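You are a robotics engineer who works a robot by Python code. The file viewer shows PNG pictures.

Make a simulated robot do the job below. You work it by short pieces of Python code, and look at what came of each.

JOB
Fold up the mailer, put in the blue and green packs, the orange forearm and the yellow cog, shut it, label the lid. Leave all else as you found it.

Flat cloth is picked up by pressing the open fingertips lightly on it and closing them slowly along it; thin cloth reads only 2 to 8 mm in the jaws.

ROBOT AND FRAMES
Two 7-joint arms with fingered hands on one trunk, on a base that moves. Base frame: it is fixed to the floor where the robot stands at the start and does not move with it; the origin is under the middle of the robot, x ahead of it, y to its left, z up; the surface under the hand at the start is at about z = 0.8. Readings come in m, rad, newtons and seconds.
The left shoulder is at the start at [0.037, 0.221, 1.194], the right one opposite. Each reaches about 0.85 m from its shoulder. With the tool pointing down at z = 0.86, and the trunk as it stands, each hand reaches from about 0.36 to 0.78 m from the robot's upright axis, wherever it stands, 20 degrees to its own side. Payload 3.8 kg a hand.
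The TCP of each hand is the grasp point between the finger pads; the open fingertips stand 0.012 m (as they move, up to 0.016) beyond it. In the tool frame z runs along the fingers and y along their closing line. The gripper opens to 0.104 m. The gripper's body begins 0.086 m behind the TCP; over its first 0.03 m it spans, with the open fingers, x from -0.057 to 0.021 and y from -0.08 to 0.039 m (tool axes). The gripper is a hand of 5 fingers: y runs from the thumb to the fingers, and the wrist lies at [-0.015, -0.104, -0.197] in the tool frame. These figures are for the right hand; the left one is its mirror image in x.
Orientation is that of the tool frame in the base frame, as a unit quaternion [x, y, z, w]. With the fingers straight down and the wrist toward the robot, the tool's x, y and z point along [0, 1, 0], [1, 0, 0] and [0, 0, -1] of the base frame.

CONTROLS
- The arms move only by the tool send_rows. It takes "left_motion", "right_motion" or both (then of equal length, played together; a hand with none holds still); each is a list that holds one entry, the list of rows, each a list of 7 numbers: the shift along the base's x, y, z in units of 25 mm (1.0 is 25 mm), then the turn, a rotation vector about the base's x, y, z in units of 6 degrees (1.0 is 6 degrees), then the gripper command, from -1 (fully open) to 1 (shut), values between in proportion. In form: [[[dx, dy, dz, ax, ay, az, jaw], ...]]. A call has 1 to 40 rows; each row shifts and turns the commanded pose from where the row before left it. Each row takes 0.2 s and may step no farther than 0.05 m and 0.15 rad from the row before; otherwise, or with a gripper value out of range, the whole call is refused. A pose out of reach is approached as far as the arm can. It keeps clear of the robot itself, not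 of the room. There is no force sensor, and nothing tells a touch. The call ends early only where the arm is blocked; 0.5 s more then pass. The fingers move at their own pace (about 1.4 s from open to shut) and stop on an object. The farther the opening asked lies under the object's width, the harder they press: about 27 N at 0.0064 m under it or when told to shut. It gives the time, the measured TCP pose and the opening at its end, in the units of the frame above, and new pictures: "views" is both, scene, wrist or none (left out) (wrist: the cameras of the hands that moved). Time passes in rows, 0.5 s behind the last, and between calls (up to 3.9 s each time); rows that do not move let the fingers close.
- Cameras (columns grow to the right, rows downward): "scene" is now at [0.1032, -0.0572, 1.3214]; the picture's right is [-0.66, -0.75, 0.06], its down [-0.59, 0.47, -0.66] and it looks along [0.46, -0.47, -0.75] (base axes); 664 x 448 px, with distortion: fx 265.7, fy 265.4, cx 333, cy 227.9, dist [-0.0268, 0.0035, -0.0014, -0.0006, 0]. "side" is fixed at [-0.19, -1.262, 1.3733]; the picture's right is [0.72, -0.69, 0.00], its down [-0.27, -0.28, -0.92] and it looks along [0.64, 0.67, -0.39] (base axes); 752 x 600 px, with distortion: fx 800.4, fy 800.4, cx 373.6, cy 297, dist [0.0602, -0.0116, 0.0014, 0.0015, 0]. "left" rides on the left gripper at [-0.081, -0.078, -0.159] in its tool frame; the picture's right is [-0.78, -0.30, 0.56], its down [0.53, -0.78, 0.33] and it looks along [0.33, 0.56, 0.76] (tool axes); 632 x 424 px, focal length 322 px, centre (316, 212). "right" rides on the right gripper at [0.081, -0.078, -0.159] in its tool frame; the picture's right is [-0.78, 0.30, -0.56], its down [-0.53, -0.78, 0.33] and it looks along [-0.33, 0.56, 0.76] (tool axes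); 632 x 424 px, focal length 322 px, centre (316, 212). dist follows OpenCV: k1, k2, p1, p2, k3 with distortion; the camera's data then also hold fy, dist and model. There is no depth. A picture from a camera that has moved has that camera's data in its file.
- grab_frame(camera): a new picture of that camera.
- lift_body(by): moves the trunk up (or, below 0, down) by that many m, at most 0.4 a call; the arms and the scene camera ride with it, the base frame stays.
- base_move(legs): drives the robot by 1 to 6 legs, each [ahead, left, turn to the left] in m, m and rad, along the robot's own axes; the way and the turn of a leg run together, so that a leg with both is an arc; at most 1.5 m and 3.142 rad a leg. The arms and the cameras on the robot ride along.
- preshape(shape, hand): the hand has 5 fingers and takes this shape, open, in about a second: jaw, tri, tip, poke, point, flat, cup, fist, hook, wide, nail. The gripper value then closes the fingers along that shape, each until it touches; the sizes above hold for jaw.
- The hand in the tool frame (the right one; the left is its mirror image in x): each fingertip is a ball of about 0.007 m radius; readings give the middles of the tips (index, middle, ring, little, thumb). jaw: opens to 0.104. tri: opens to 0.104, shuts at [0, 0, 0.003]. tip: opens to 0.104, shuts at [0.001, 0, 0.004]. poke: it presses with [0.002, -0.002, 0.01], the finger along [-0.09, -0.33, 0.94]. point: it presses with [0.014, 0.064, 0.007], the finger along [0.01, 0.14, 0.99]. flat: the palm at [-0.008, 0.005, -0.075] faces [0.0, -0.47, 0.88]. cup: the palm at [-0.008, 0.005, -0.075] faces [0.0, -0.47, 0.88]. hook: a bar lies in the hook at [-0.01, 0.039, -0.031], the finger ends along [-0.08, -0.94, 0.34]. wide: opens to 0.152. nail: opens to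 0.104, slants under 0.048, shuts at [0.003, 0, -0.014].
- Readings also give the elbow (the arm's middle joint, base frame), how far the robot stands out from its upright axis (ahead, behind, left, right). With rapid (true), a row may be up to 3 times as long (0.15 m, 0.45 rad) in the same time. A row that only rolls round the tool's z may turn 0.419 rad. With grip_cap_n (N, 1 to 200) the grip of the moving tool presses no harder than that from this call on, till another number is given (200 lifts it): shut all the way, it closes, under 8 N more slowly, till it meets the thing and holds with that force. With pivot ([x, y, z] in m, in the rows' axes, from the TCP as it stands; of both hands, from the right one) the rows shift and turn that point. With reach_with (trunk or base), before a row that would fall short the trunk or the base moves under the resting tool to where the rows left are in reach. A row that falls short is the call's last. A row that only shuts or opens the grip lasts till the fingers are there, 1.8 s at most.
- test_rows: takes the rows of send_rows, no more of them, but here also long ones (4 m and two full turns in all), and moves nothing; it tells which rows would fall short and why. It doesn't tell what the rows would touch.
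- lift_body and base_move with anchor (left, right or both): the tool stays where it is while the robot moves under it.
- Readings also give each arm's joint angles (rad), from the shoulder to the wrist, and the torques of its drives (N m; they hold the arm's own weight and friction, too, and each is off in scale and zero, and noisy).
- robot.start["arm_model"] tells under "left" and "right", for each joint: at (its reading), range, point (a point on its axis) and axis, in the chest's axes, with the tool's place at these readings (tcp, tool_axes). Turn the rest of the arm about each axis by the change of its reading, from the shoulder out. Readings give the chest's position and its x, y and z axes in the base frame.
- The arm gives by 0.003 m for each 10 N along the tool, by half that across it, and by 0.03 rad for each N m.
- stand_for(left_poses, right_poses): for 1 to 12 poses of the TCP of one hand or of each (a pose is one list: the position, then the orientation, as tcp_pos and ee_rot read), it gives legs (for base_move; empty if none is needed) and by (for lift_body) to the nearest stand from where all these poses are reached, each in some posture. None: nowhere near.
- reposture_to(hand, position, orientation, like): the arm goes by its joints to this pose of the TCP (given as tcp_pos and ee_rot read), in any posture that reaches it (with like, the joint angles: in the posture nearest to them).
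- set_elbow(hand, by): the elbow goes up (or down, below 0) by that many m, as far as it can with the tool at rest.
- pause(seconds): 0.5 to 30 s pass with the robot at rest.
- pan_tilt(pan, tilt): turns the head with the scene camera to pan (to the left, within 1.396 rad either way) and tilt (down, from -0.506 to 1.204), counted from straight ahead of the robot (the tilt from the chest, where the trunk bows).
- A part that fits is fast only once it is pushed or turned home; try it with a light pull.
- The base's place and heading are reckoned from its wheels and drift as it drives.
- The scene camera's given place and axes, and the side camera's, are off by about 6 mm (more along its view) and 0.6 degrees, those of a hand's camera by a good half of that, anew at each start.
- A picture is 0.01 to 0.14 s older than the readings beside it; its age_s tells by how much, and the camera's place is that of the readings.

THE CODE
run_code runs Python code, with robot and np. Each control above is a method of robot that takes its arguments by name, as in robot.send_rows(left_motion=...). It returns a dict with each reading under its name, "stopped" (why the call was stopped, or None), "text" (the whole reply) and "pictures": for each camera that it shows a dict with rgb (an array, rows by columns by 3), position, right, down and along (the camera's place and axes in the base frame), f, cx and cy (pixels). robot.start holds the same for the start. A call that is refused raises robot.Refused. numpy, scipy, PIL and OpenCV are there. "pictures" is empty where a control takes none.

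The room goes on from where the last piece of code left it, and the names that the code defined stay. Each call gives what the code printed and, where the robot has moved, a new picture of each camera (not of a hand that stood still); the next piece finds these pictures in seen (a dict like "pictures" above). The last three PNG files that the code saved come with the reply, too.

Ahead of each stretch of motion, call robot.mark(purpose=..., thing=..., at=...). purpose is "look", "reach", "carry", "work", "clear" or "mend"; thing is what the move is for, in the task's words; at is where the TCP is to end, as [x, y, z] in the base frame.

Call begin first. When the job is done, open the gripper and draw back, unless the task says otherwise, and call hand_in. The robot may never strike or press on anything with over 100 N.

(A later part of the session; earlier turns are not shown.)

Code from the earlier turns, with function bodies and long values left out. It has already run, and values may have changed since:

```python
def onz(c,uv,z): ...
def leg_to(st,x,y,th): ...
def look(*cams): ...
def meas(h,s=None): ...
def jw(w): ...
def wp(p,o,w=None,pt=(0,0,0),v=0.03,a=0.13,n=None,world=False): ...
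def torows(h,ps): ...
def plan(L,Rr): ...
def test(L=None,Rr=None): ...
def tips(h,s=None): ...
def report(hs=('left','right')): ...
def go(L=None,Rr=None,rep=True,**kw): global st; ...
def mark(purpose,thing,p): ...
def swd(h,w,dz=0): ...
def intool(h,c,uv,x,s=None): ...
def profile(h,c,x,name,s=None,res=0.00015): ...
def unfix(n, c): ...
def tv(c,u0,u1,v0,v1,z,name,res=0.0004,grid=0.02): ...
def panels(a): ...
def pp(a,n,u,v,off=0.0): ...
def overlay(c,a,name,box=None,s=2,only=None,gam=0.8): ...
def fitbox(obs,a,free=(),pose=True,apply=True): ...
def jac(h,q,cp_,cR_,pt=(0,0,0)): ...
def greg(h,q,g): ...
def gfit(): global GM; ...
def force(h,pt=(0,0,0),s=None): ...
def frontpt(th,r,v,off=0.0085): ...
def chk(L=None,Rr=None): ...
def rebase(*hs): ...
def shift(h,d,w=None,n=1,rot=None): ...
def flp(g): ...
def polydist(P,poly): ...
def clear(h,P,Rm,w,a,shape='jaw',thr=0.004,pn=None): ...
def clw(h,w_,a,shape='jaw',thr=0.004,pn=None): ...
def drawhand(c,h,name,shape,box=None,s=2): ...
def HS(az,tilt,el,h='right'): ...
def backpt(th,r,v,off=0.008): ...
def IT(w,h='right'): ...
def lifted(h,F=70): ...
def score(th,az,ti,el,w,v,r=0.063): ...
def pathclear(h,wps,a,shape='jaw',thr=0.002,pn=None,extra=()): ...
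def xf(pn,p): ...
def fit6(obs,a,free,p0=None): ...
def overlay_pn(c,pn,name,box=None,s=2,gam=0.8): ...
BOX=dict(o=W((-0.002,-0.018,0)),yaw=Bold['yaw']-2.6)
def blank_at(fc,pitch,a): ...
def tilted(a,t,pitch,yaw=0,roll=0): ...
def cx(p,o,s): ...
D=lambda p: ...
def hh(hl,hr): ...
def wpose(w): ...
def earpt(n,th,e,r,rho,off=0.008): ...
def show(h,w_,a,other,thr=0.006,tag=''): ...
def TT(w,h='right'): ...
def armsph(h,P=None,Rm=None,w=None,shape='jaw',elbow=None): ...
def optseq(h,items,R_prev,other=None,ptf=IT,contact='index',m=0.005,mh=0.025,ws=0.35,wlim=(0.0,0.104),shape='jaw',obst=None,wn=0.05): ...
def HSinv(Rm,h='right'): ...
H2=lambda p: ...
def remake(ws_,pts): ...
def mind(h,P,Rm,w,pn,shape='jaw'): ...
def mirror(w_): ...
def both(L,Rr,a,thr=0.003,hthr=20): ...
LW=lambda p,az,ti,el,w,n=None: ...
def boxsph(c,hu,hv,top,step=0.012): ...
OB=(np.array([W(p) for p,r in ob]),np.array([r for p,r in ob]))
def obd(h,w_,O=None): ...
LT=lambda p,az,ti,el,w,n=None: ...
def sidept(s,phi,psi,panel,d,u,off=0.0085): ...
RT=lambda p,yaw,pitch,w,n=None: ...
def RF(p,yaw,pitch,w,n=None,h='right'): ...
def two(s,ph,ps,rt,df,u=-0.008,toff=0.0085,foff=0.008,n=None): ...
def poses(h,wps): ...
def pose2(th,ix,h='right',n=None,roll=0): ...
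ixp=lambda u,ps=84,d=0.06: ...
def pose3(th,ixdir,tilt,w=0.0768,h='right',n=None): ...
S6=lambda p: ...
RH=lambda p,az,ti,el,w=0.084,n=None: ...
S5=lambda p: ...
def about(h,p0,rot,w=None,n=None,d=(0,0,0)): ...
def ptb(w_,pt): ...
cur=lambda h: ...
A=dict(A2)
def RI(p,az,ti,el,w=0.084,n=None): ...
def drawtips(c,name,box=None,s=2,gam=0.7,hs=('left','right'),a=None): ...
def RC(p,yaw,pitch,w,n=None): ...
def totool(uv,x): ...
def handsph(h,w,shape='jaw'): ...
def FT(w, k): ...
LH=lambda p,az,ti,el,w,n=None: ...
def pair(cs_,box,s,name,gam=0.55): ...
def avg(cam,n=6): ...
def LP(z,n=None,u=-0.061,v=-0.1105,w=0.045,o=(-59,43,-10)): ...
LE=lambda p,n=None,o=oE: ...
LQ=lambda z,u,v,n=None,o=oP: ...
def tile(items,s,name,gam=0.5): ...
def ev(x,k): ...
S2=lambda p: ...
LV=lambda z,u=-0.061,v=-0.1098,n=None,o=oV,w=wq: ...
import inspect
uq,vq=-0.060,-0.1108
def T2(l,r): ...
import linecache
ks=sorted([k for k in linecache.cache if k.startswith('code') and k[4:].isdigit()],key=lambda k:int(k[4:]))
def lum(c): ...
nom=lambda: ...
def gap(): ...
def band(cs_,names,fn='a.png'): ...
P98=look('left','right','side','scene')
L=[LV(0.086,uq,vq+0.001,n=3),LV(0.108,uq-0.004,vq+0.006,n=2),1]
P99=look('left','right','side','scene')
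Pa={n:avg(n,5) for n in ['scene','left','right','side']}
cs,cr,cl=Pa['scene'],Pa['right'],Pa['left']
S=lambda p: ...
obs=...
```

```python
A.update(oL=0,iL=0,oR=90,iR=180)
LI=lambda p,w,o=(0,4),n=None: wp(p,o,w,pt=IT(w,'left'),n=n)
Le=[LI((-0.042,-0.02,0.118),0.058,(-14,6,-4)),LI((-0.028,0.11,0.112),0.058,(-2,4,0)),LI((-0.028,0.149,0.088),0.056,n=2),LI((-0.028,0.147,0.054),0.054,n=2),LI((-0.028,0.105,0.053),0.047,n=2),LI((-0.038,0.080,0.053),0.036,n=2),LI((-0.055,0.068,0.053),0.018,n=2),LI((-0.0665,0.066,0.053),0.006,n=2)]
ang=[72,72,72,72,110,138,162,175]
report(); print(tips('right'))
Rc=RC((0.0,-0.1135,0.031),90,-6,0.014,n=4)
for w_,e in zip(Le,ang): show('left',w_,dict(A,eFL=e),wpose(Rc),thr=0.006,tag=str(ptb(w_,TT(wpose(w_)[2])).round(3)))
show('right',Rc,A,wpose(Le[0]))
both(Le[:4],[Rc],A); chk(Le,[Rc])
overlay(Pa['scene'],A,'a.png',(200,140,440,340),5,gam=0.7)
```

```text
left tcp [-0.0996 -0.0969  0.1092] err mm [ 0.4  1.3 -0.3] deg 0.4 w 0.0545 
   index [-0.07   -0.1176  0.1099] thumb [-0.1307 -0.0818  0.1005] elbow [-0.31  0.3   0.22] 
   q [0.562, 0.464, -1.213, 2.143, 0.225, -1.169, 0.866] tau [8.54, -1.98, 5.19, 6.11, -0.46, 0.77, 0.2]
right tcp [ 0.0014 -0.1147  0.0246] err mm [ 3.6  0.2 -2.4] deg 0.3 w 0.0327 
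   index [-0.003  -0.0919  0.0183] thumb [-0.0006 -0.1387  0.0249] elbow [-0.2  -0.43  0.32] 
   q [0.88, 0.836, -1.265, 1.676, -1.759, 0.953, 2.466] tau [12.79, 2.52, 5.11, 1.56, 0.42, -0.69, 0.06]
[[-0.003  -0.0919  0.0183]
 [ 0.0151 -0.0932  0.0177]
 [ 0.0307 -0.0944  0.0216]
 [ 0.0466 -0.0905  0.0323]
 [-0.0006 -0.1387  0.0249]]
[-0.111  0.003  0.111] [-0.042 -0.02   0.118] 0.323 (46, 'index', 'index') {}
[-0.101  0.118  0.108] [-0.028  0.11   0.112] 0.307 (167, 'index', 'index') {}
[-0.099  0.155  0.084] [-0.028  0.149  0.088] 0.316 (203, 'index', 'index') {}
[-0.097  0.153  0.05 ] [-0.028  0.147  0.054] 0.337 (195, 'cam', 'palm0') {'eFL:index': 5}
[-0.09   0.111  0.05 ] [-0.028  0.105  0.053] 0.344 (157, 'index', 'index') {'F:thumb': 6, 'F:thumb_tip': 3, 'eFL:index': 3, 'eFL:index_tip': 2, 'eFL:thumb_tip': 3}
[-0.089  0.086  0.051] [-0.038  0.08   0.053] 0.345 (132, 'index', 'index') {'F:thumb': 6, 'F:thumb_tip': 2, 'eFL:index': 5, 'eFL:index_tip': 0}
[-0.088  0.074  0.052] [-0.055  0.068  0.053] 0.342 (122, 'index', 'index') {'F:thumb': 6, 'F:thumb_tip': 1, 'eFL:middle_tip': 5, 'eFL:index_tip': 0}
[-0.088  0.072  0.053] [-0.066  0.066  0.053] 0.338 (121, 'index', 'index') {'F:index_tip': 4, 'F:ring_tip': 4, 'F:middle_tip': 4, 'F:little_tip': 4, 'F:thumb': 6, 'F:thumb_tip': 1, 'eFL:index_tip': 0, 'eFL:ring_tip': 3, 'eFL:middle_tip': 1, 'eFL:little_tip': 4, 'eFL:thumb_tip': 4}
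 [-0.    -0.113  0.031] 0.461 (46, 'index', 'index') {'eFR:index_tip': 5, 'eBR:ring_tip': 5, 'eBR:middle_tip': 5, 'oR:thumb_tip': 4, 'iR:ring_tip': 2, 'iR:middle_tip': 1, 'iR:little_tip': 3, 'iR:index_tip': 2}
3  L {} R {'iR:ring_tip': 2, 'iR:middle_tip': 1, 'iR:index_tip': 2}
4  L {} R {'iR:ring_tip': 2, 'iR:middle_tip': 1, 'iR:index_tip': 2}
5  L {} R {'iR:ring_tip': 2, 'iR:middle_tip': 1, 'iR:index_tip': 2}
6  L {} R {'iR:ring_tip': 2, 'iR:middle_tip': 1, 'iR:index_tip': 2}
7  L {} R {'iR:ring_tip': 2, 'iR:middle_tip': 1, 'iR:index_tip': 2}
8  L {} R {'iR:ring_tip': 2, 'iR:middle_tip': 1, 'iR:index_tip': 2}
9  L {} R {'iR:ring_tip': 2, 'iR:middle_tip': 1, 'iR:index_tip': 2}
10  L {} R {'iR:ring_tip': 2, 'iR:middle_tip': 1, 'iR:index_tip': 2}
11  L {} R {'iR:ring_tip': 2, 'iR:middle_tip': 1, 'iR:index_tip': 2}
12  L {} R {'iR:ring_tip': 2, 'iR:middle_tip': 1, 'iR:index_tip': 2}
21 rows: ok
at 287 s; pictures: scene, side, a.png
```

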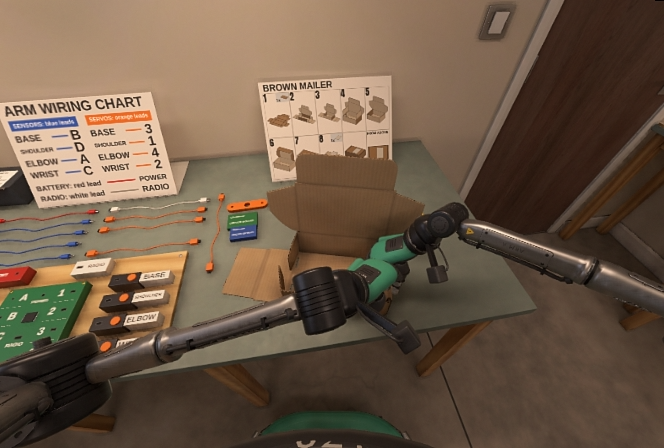

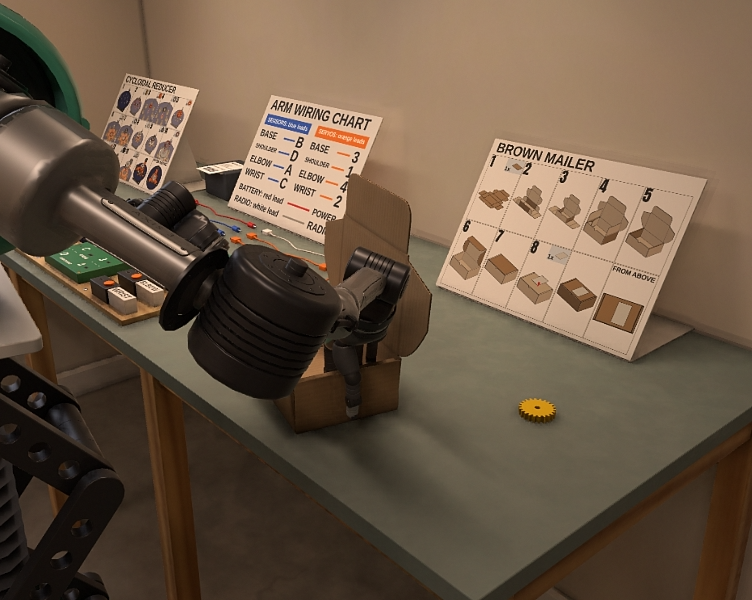

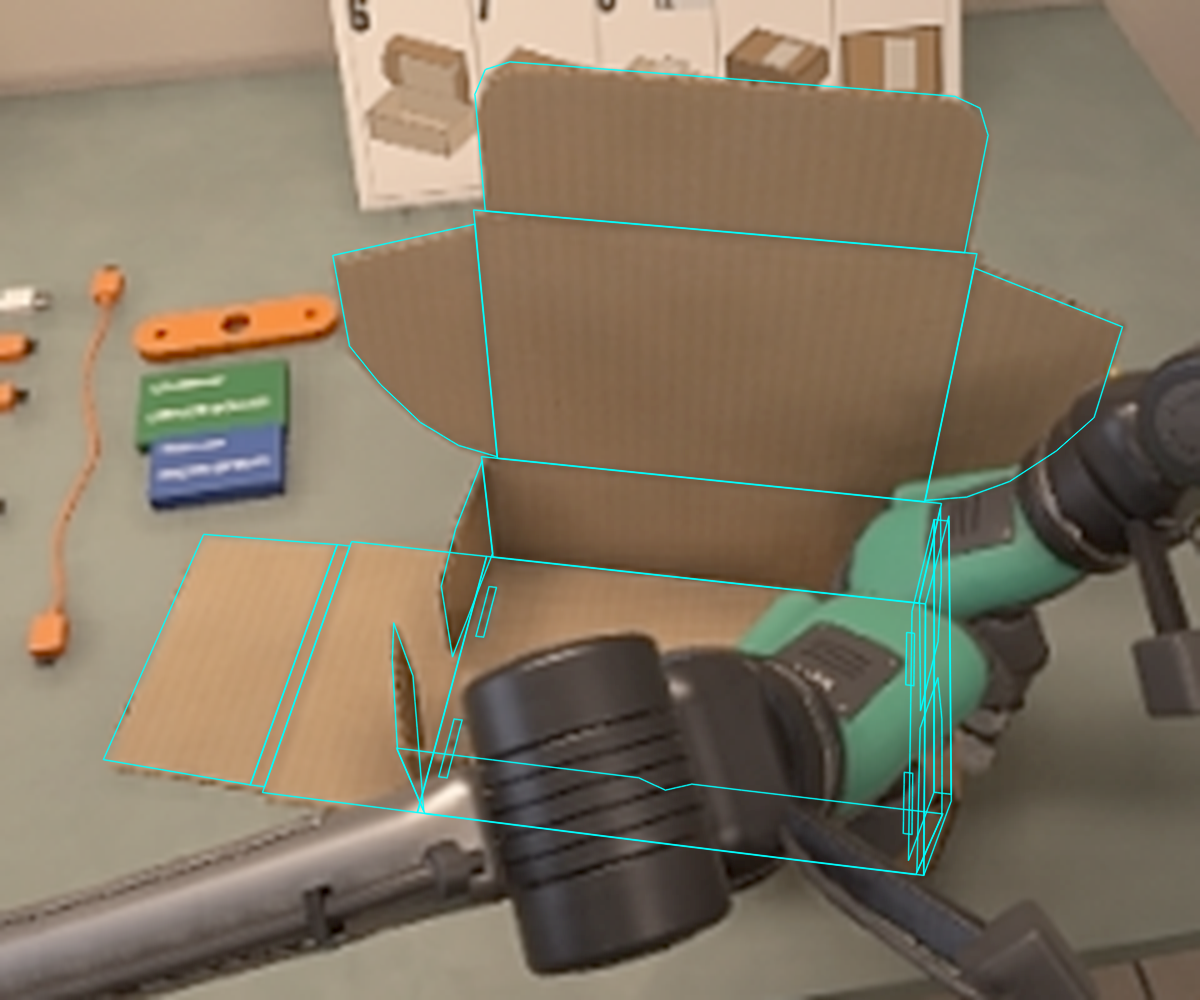

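```python
Rc=shift('right',(0,0.0015,0.004),0.013,n=4)
mark('reach','mailer: front-left ear',Le[2])
go(Le[:3],[Rc])
print(force('left')[0],force('right')[0],gap())
P100=look('scene','side','left','right')
overlay(P100['left'],A,'a.png',None,2,gam=0.55)
overlay(P100['right'],A,'b.png',None,2,gam=0.55)
overlay(avg('scene',4),A,'c.png',(200,140,440,340),5,gam=0.7)
```

```text
left tcp [-0.0644  0.1564  0.0891] err mm [-1.2  1.4 -0.4] deg 0.2 w 0.0561 
   index [-0.0286  0.1516  0.0867] thumb [-0.0994  0.1569  0.0827] elbow [-0.4   0.42  0.3 ] 
   q [0.428, 1.009, -0.944, 2.269, 0.262, -1.175, 1.063] tau [8.01, 5.01, 6.67, 4.99, -0.6, 0.47, 0.17]
right tcp [-0.0012 -0.1137  0.0301] err mm [ 1.  -0.3 -0.9] deg 0.3 w 0.0116 
   index [-0.0063 -0.1011  0.0234] thumb [-0.0025 -0.1266  0.0292] elbow [-0.2  -0.44  0.32] 
   q [0.883, 0.841, -1.264, 1.695, -1.766, 0.958, 2.484] tau [12.8, 3.7, 5.26, 1.77, 0.39, -0.71, 0.1]
[ 0.6  0.2 -0. ] [-0.6 -1.3  1.8] [11.7 11.1 11.6]
at 290 s; pictures: scene, right, left, side, a.png, b.png, c.png
```

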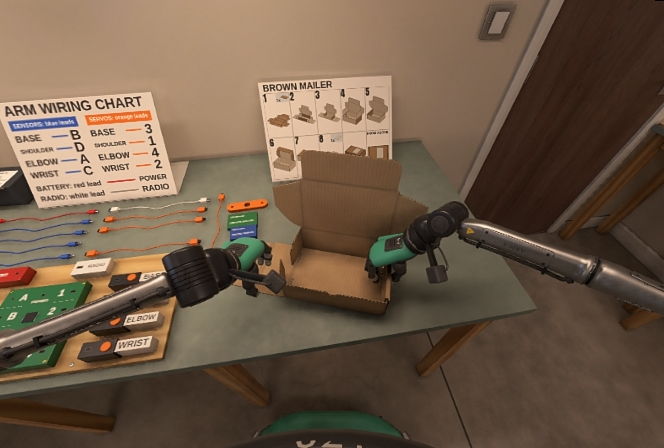

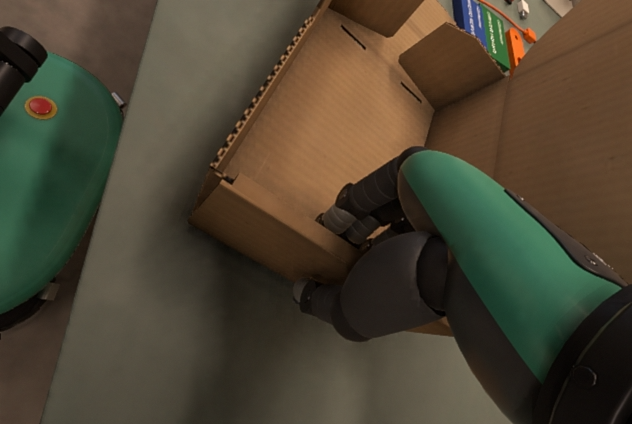

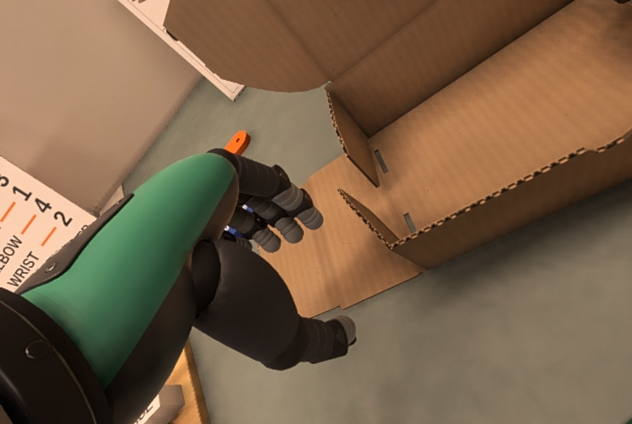

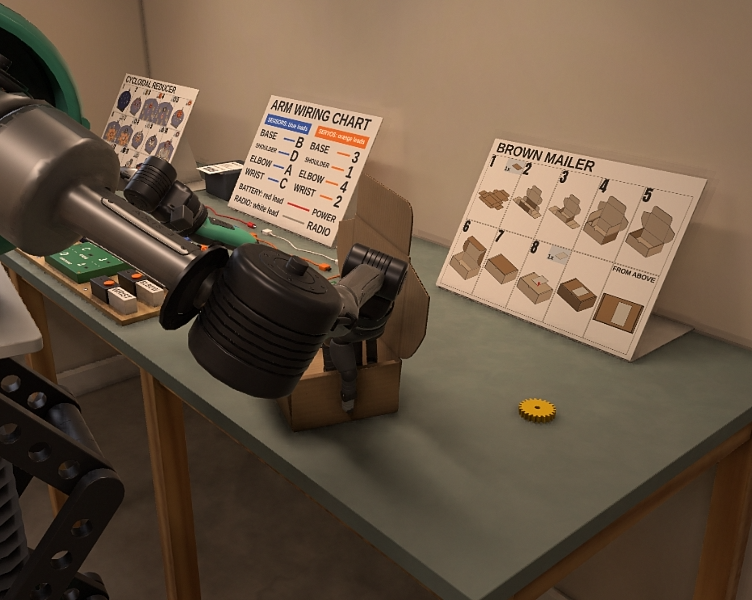

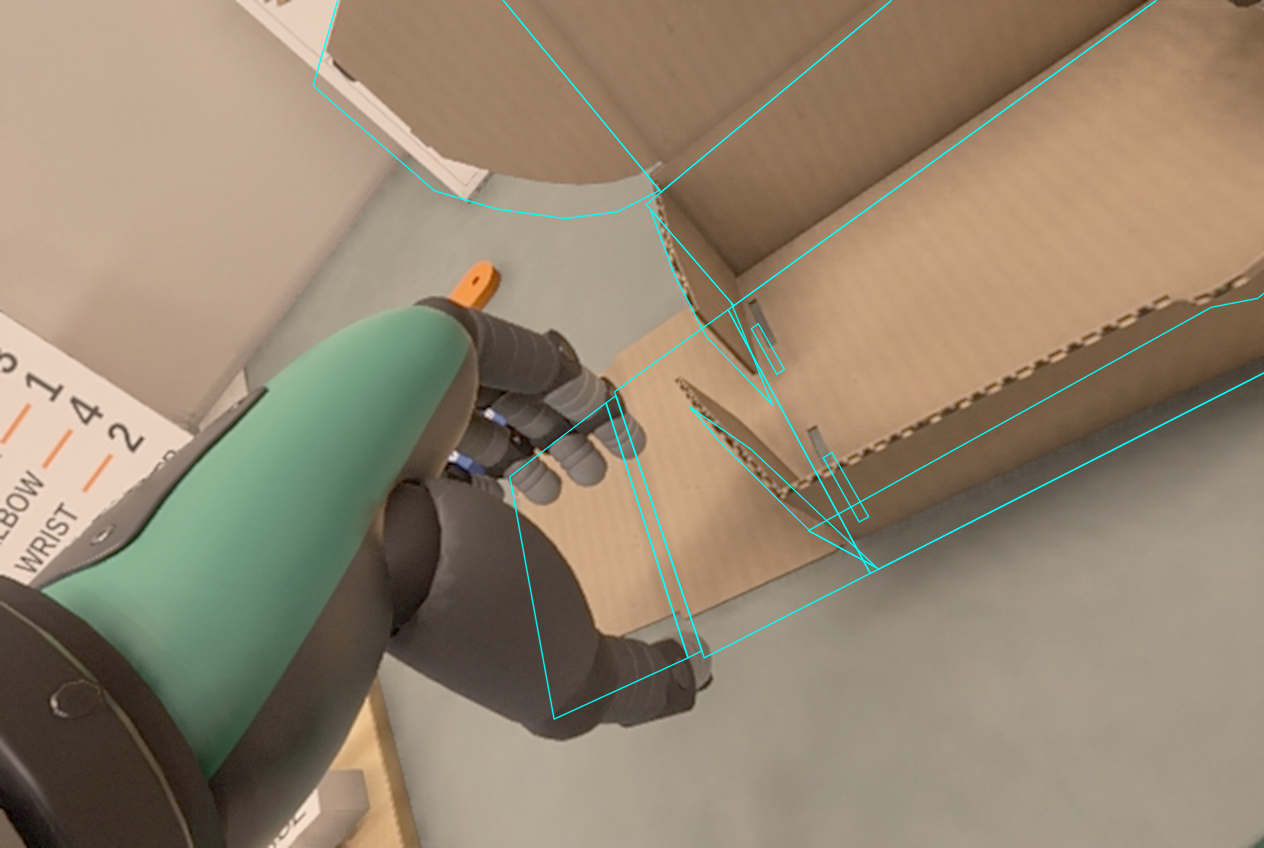

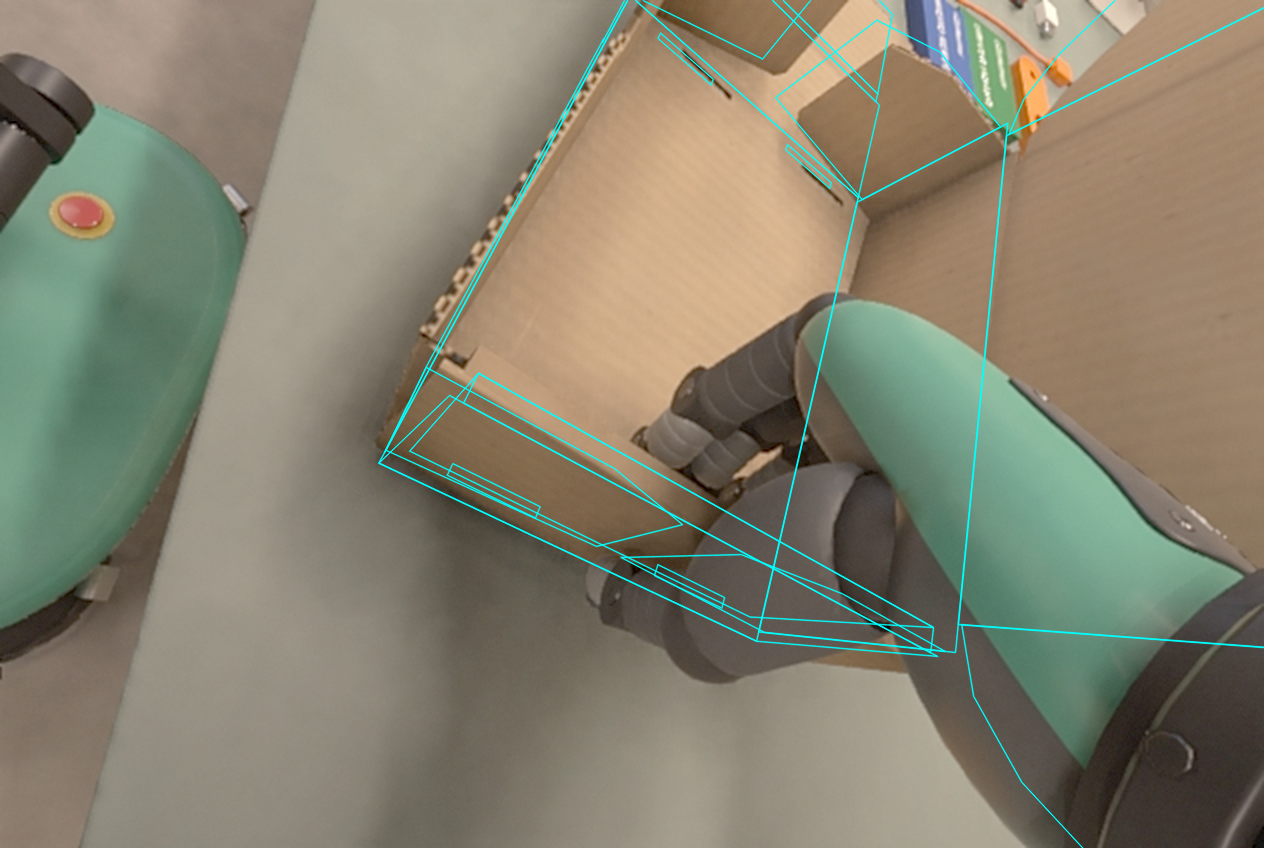

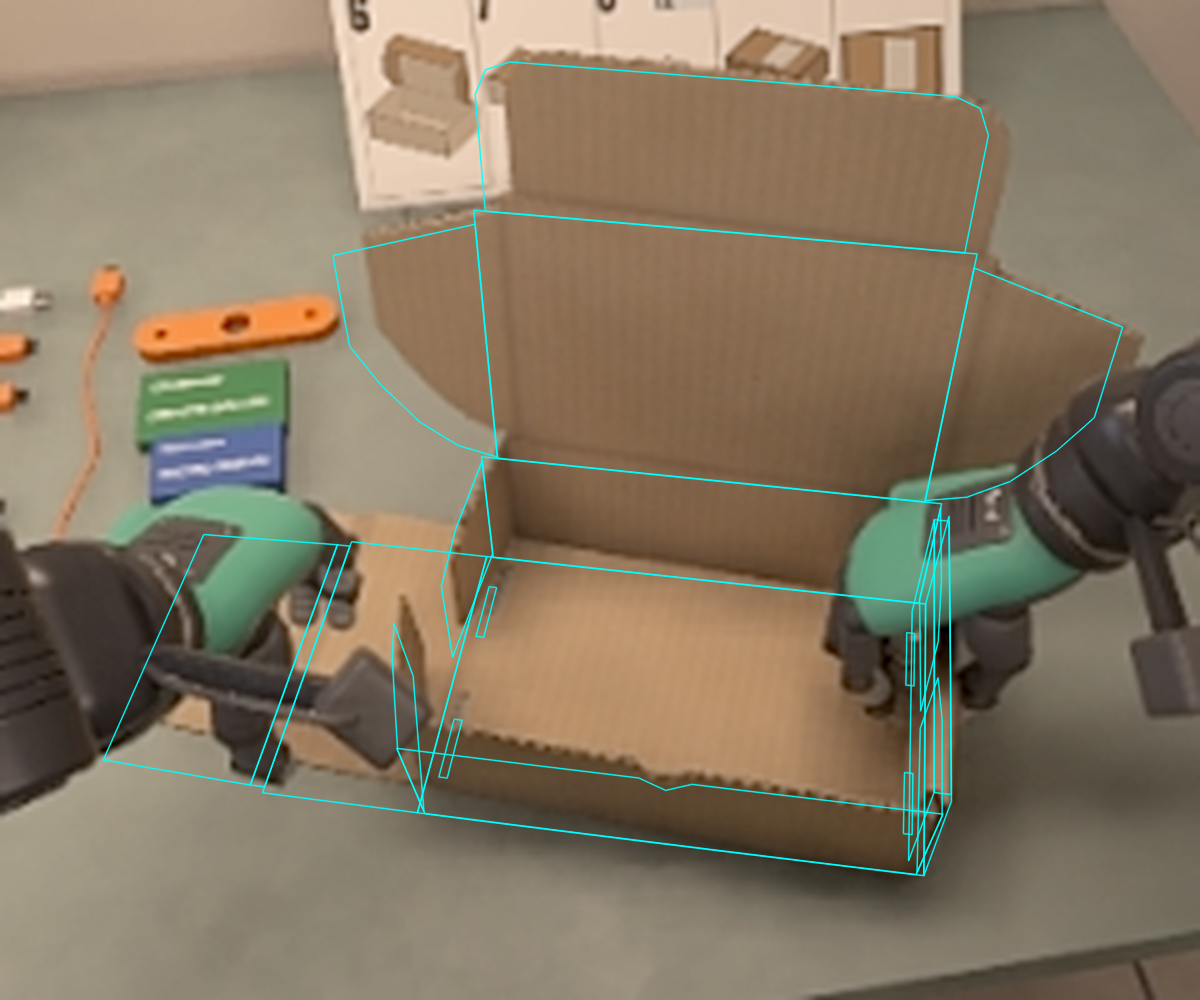

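```python
cs,cr,cl=P100['scene'],P100['right'],P100['left']
obs=[(cr,H2((379,443)),'base',-.075,-.1175),(cr,H2((443,357)),'oR',-.074,-.191),(cr,H2((421,332)),'F',-.149,-.113),(cr,H2((868,218)),'base',.073,.112),(cr,H2((1014,148)),'B',.149,.111),(cr,H2((684,50)),'base',-.055,.109),(cr,H2((731,97)),'base',-.024,.109),(cr,H2((842,203)),'base',.055,.109),
(cl,H2((785,496)),'F',-.149,.113),(cl,H2((853,542)),'base',-.074,.1145),(cl,H2((736,277)),'base',.073,.112),(cl,H2((812,428)),'base',-.024,.109),(cl,H2((754,303)),'base',.055,.109),(cl,H2((680,380)),'eFL',-.131,.183),(cl,H2((755,374)),'eBL',.077,.183),(cl,H2((656,170)),'B',.149,.113),(cl,H2((686,619)),'oL',-.074,.191),(cl,H2((618,352)),'oL',.074,.191),
(cs,S((363,238)),'flL',.263,.171),(cs,S((1144,336)),'flR',.263,-.171),(cs,S((500,192)),'lid',.293,.105),(cs,S((997,256)),'lid',.293,-.105),(cs,S((404,597)),'eFL',-.131,.183),(cs,S((915,878)),'base',-.074,-.1165)]
fit6(obs,A,('F','B','lid','eFL','eBL'))
fitbox(obs,A,('F','B','lid','eFL','eBL'))
print(BOX); report()
Le=[LI((-0.028,0.147,0.054),0.054,n=3),LI((-0.028,0.105,0.053),0.046,n=2),LI((-0.038,0.080,0.053),0.035,n=2),LI((-0.055,0.068,0.053),0.017,n=2),LI((-0.0665,0.066,0.053),0.006,n=2)]
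both(Le[:1],None,A,thr=0.005)
for w_,e in zip(Le,ang[3:]): show('left',w_,dict(A,eFL=e),wpose(Rc),thr=0.004,tag=str(ptb(w_,TT(wpose(w_)[2])).round(3)))
```

```text
t [ 0.0045 -0.0022  0.0021] rot [-0.5 -0.5 -4. ] {'F': 85.3, 'B': 85.1, 'lid': -2.0, 'eFL': 71.8, 'eBL': 83.8} res [5.5 3.2 1.2 3.7 5.7 1.1 1.1 2.9 4.2 1.  1.3 1.7 1.6 1.2 4.7 4.2 0.7 3.7 1.5 0.2 1.  0.4 0.4 0.5]
shift [ 0.0047 -0.0012] turn -4.16 {'F': np.float64(84.9), 'B': np.float64(85.0), 'lid': np.float64(-2.2), 'eFL': np.float64(72.0), 'eBL': np.float64(84.4)} res [5.1 4.7 0.1 3.8 5.4 1.  1.2 2.6 4.9 2.5 2.3 1.7 0.4 1.5 5.  4.4 2.  4.3 1.4 0.9 0.1 0.4 0.4 0.8]
{'o': array([ 0.4715, -0.4596,  0.8014]), 'yaw': np.float64(-23.34224985125003)}
left tcp [-0.0803  0.1521  0.0891] err mm [-1.3  1.3 -0.4] deg 0.2 w 0.0561 
   index [-0.0443  0.15    0.0867] thumb [-0.1153  0.1501  0.0827] elbow [-0.43  0.39  0.3 ] 
   q [0.428, 1.009, -0.944, 2.269, 0.262, -1.175, 1.063] tau [8.01, 5.01, 6.67, 4.99, -0.6, 0.47, 0.17]
right tcp [ 0.0023 -0.1127  0.0301] err mm [ 1.  -0.2 -0.9] deg 0.3 w 0.0116 
   index [-0.0037 -0.1004  0.0234] thumb [ 0.002  -0.1256  0.0292] elbow [-0.17 -0.45  0.32] 
   q [0.883, 0.841, -1.264, 1.695, -1.766, 0.958, 2.484] tau [12.8, 3.7, 5.26, 1.77, 0.39, -0.71, 0.1]
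2  L {'eFL:index': 5} R {}
[-0.097  0.153  0.05 ] [-0.028  0.147  0.054] 0.351 (194, 'cam', 'palm0') {}
[-0.089  0.111  0.05 ] [-0.028  0.105  0.053] 0.355 (153, 'index', 'index') {'F:thumb_tip': 2, 'eFL:index': 3, 'eFL:index_tip': 2, 'eFL:thumb_tip': 2}
[-0.088  0.086  0.051] [-0.038  0.08   0.053] 0.353 (129, 'index', 'index') {'F:thumb_tip': 1, 'eFL:index_tip': 0}
[-0.087  0.074  0.052] [-0.055  0.068  0.053] 0.348 (118, 'index', 'index') {'F:thumb_tip': 0, 'eFL:index_tip': 0}
[-0.088  0.072  0.053] [-0.066  0.066  0.053] 0.344 (118, 'index', 'index') {'F:thumb_tip': 0, 'eFL:ring_tip': 3, 'eFL:middle_tip': 1, 'eFL:index_tip': 0, 'eFL:thumb_tip': 4}
at 290 s; pictures: none, as the robot has not moved
```

```python
Le=[LI((-0.029,0.148,0.054),0.054,n=3),LI((-0.028,0.107,0.053),0.051,n=2),LI((-0.038,0.081,0.053),0.037,n=2),LI((-0.055,0.069,0.053),0.018,n=2),LI((-0.0665,0.067,0.053),0.006,n=2)]
mark('work','mailer: fold the front-left ear in',Le[-1])
go(Le+[1],None)
print(force('left')[0],force('right')[0],tips('left'))
P101=look('scene','side','left','right')
overlay(P101['left'],dict(A,eFL=175),'a.png',None,2,gam=0.55)
overlay(P101['right'],dict(A,eFL=175),'b.png',None,2,gam=0.55)
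```

```text
left tcp [-0.0768  0.0797  0.0557] err mm [-0.1  6.7 -0.6] deg 1.1 w 0.0071 
   index [-0.0672  0.0746  0.0536] thumb [-0.082   0.0875  0.0564] elbow [-0.4   0.35  0.25] 
   q [0.428, 0.768, -1.065, 2.164, 0.093, -1.241, 1.035] tau [8.57, -6.74, 3.45, 10.6, 0.63, 4.13, 0.65]
[-4.5 17.3  0.7] [  4.  -23.4   6.9] [[-0.0672  0.0746  0.0536]
 [-0.0703  0.0902  0.0544]
 [-0.0688  0.1064  0.0572]
 [-0.0677  0.1223  0.0687]
 [-0.082   0.0875  0.0564]]
at 293 s; pictures: scene, right, left, side, a.png, b.png
```

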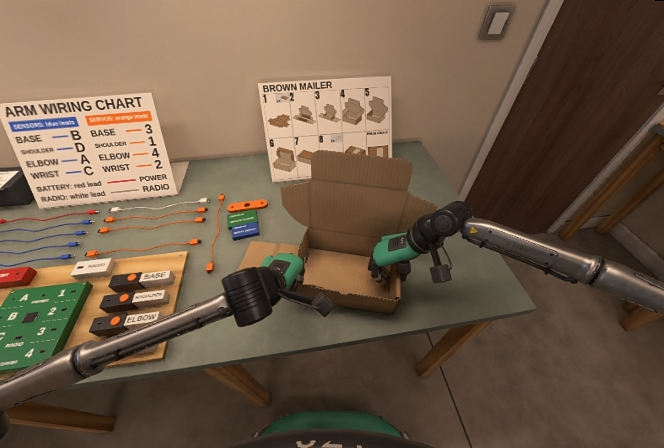

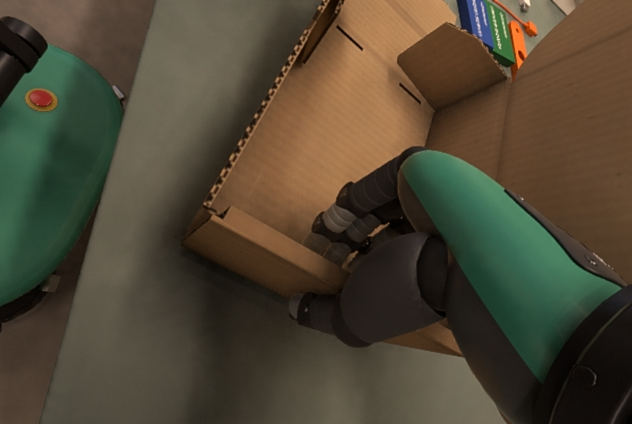

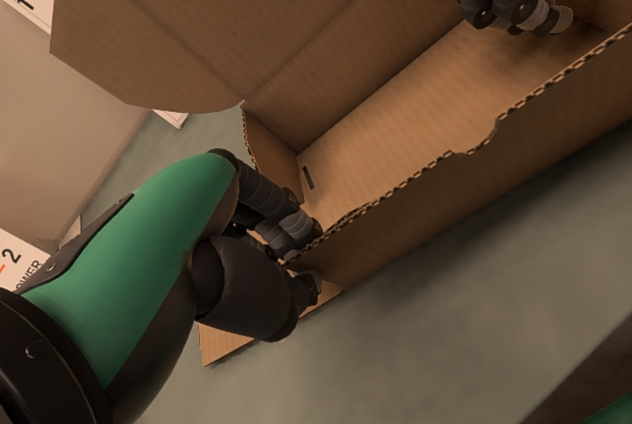

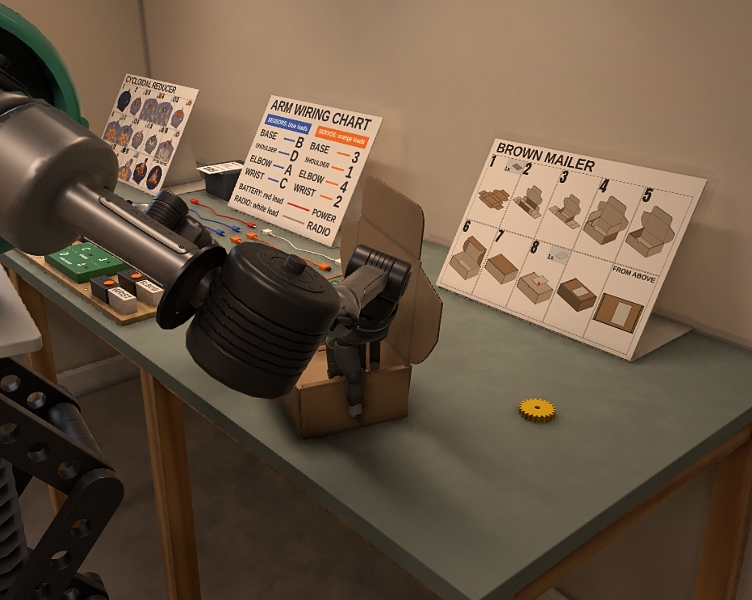

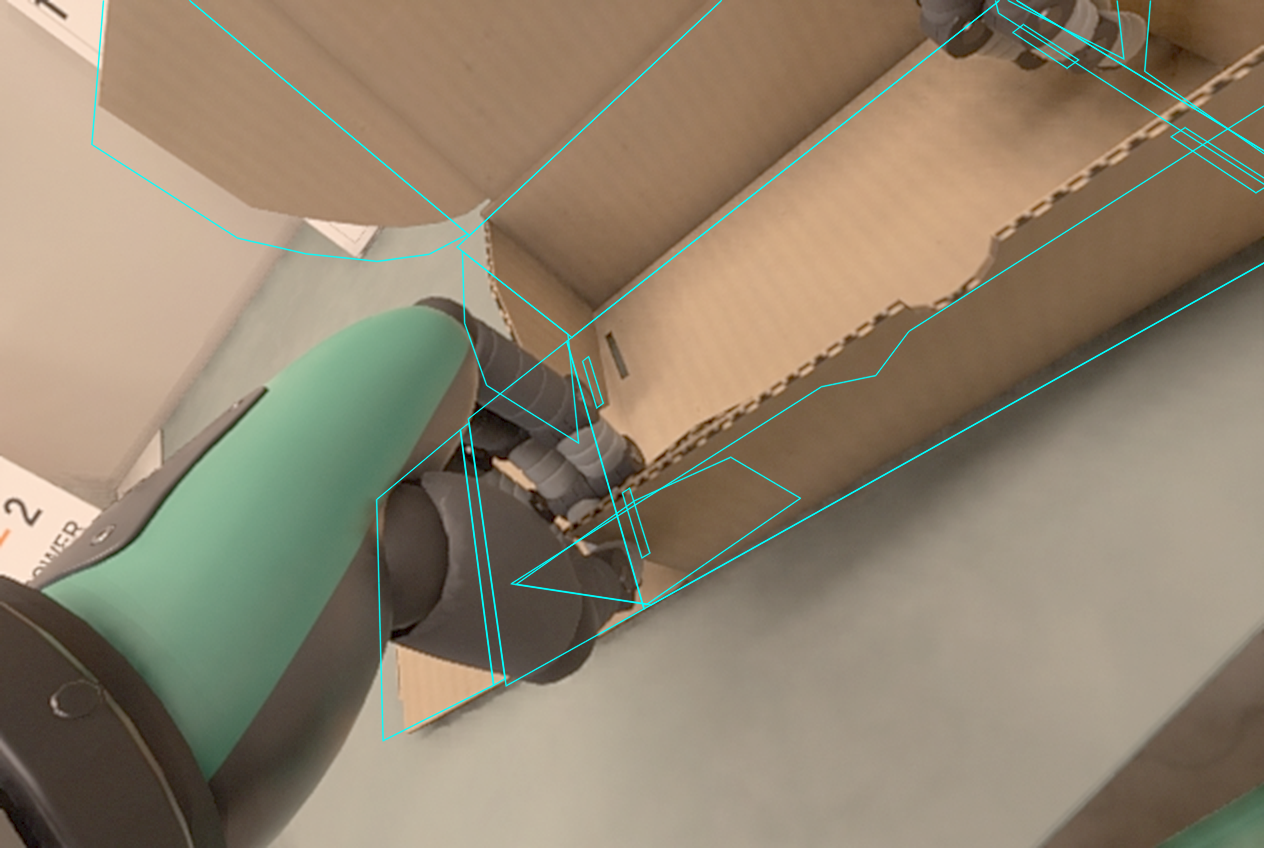

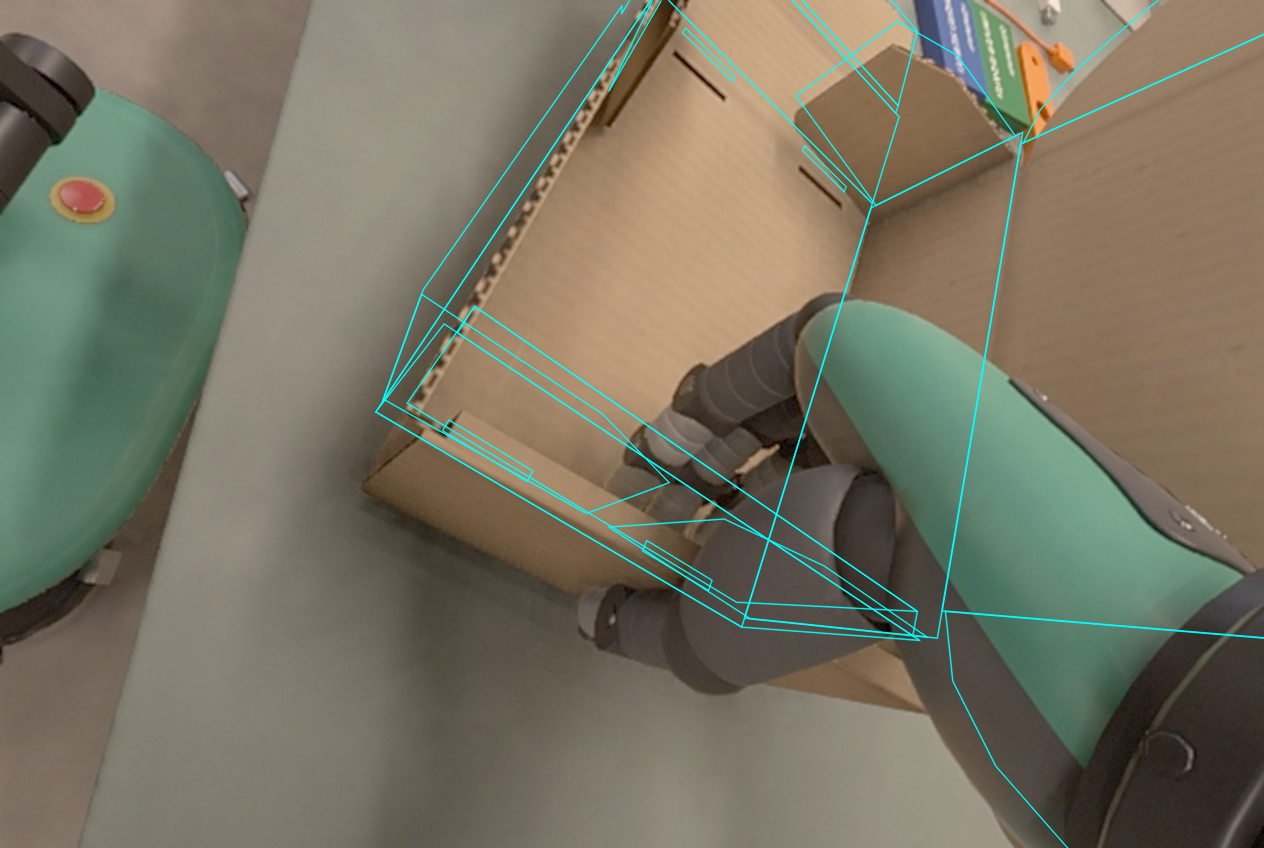

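```python
print(tips('right'),gap())
cs=avg('scene',5); cr,cl=P101['right'],P101['left']
pair([P100['scene'],cs],(200,180,320,300),5,'a.png',gam=0.7)
overlay(cs,None,'b.png',(200,140,440,340),5,gam=0.7)
overlay(avg('left',4),None,'c.png',(230,170,400,330),6,gam=0.45)
```

```text
[[ 0.0005 -0.1081  0.0224]
 [ 0.017  -0.1094  0.0219]
 [ 0.0342 -0.1079  0.0261]
 [ 0.05   -0.1037  0.0384]
 [ 0.0079 -0.1427  0.0282]] [21.  19.9 21. ]
at 293 s; pictures: a.png, b.png, c.png
```

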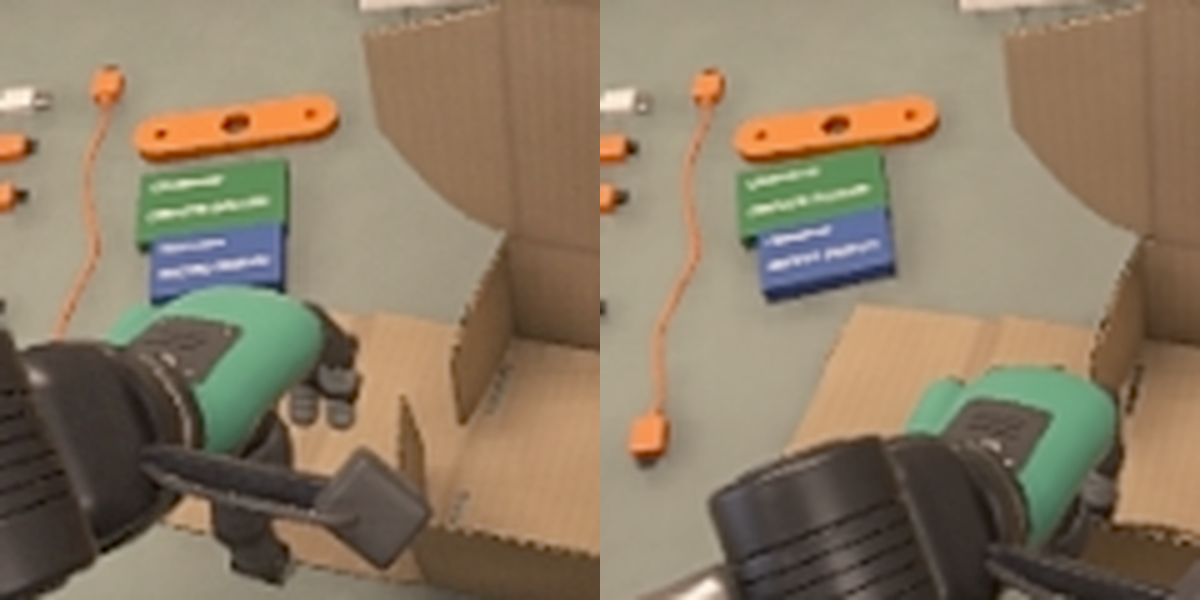

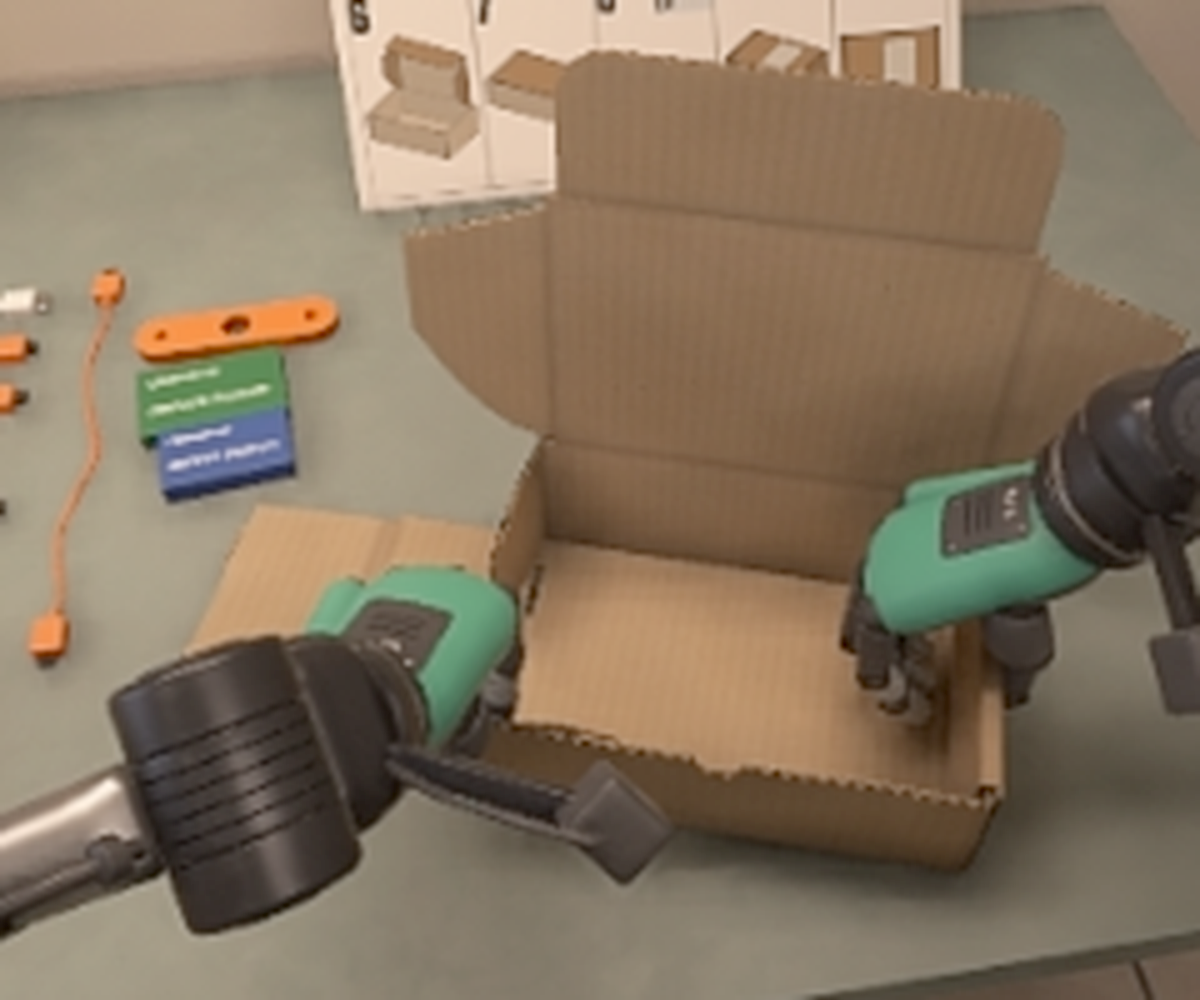

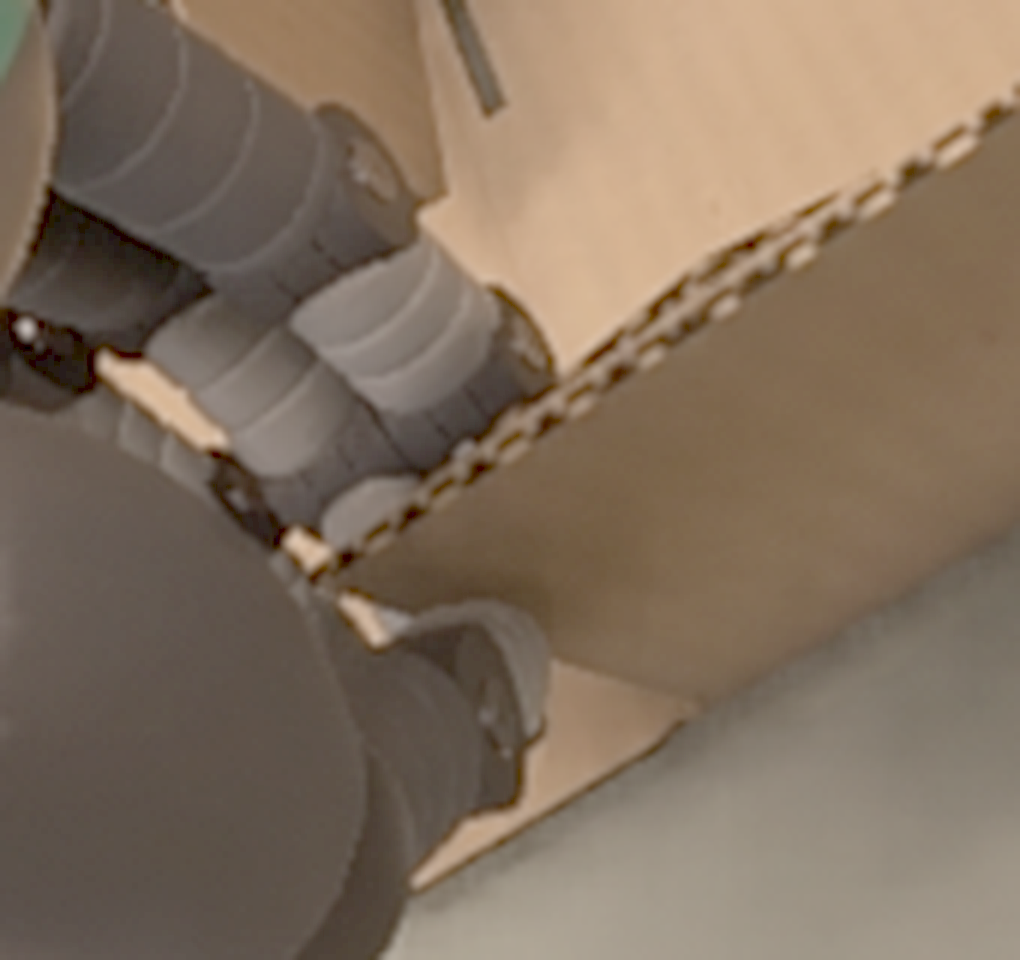

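```python
LT2=lambda p,w,o=(0,4),n=None: wp(p,o,w,pt=TT(w),n=n)
Lb=[LT2((-0.086,0.093,0.055),0.018,n=2),LT2((-0.088,0.108,0.06),0.042,n=2),LT2((-0.092,0.142,0.08),0.044,n=2),LT2((-0.10,0.19,0.10),0.04,(-15,12),n=2),LT2((-0.10,0.245,0.085),0.036,(-38,30),n=4)]
for w_ in Lb: print(swd('left',w_),wpose(w_)[0].round(3),(wpose(w_)[0]+w_['R']@[0.015,-0.104,-0.197]).round(3))
if chk(Lb,None):
    mark('clear','mailer: front-left ear',Lb[-1]); go(Lb,None)
print(force('left')[0],force('right')[0],gap())
P102=look('scene','side','left','right')
overlay(P102['left'],None,'a.png',None,2,gam=0.55)
overlay(P102['right'],None,'b.png',None,2,gam=0.55)
overlay(avg('scene',4),None,'c.png',(200,140,440,340),5,gam=0.7)
```

```text
0.347 [ 0.445 -0.347  0.86 ] [ 0.343 -0.287  1.05 ]
0.35 [ 0.46  -0.337  0.866] [ 0.358 -0.277  1.055]
0.336 [ 0.471 -0.305  0.886] [ 0.369 -0.244  1.075]
0.321 [ 0.476 -0.262  0.91 ] [ 0.373 -0.162  1.081]
0.398 [ 0.487 -0.214  0.902] [ 0.41  -0.041  1.02 ]
13 rows: ok
left tcp [-0.0845  0.2324  0.0989] err mm [-1.2  0.4 -1.4] deg 0.5 w 0.0354 
   index [-0.0696  0.2124  0.1075] thumb [-0.101   0.2457  0.0831] elbow [-0.47  0.44  0.42] 
   q [1.047, 1.461, -1.724, 1.944, 0.346, 0.312, 0.719] tau [7.4, 6.03, 6.48, 2.64, 0.2, 0.86, 0.26]
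[ 1.7 -1.  -0.3] [-0.3 -0.9  0.6] [12.8 12.5 14. ]
at 297 s; pictures: scene, right, left, side, a.png, b.png, c.png
```

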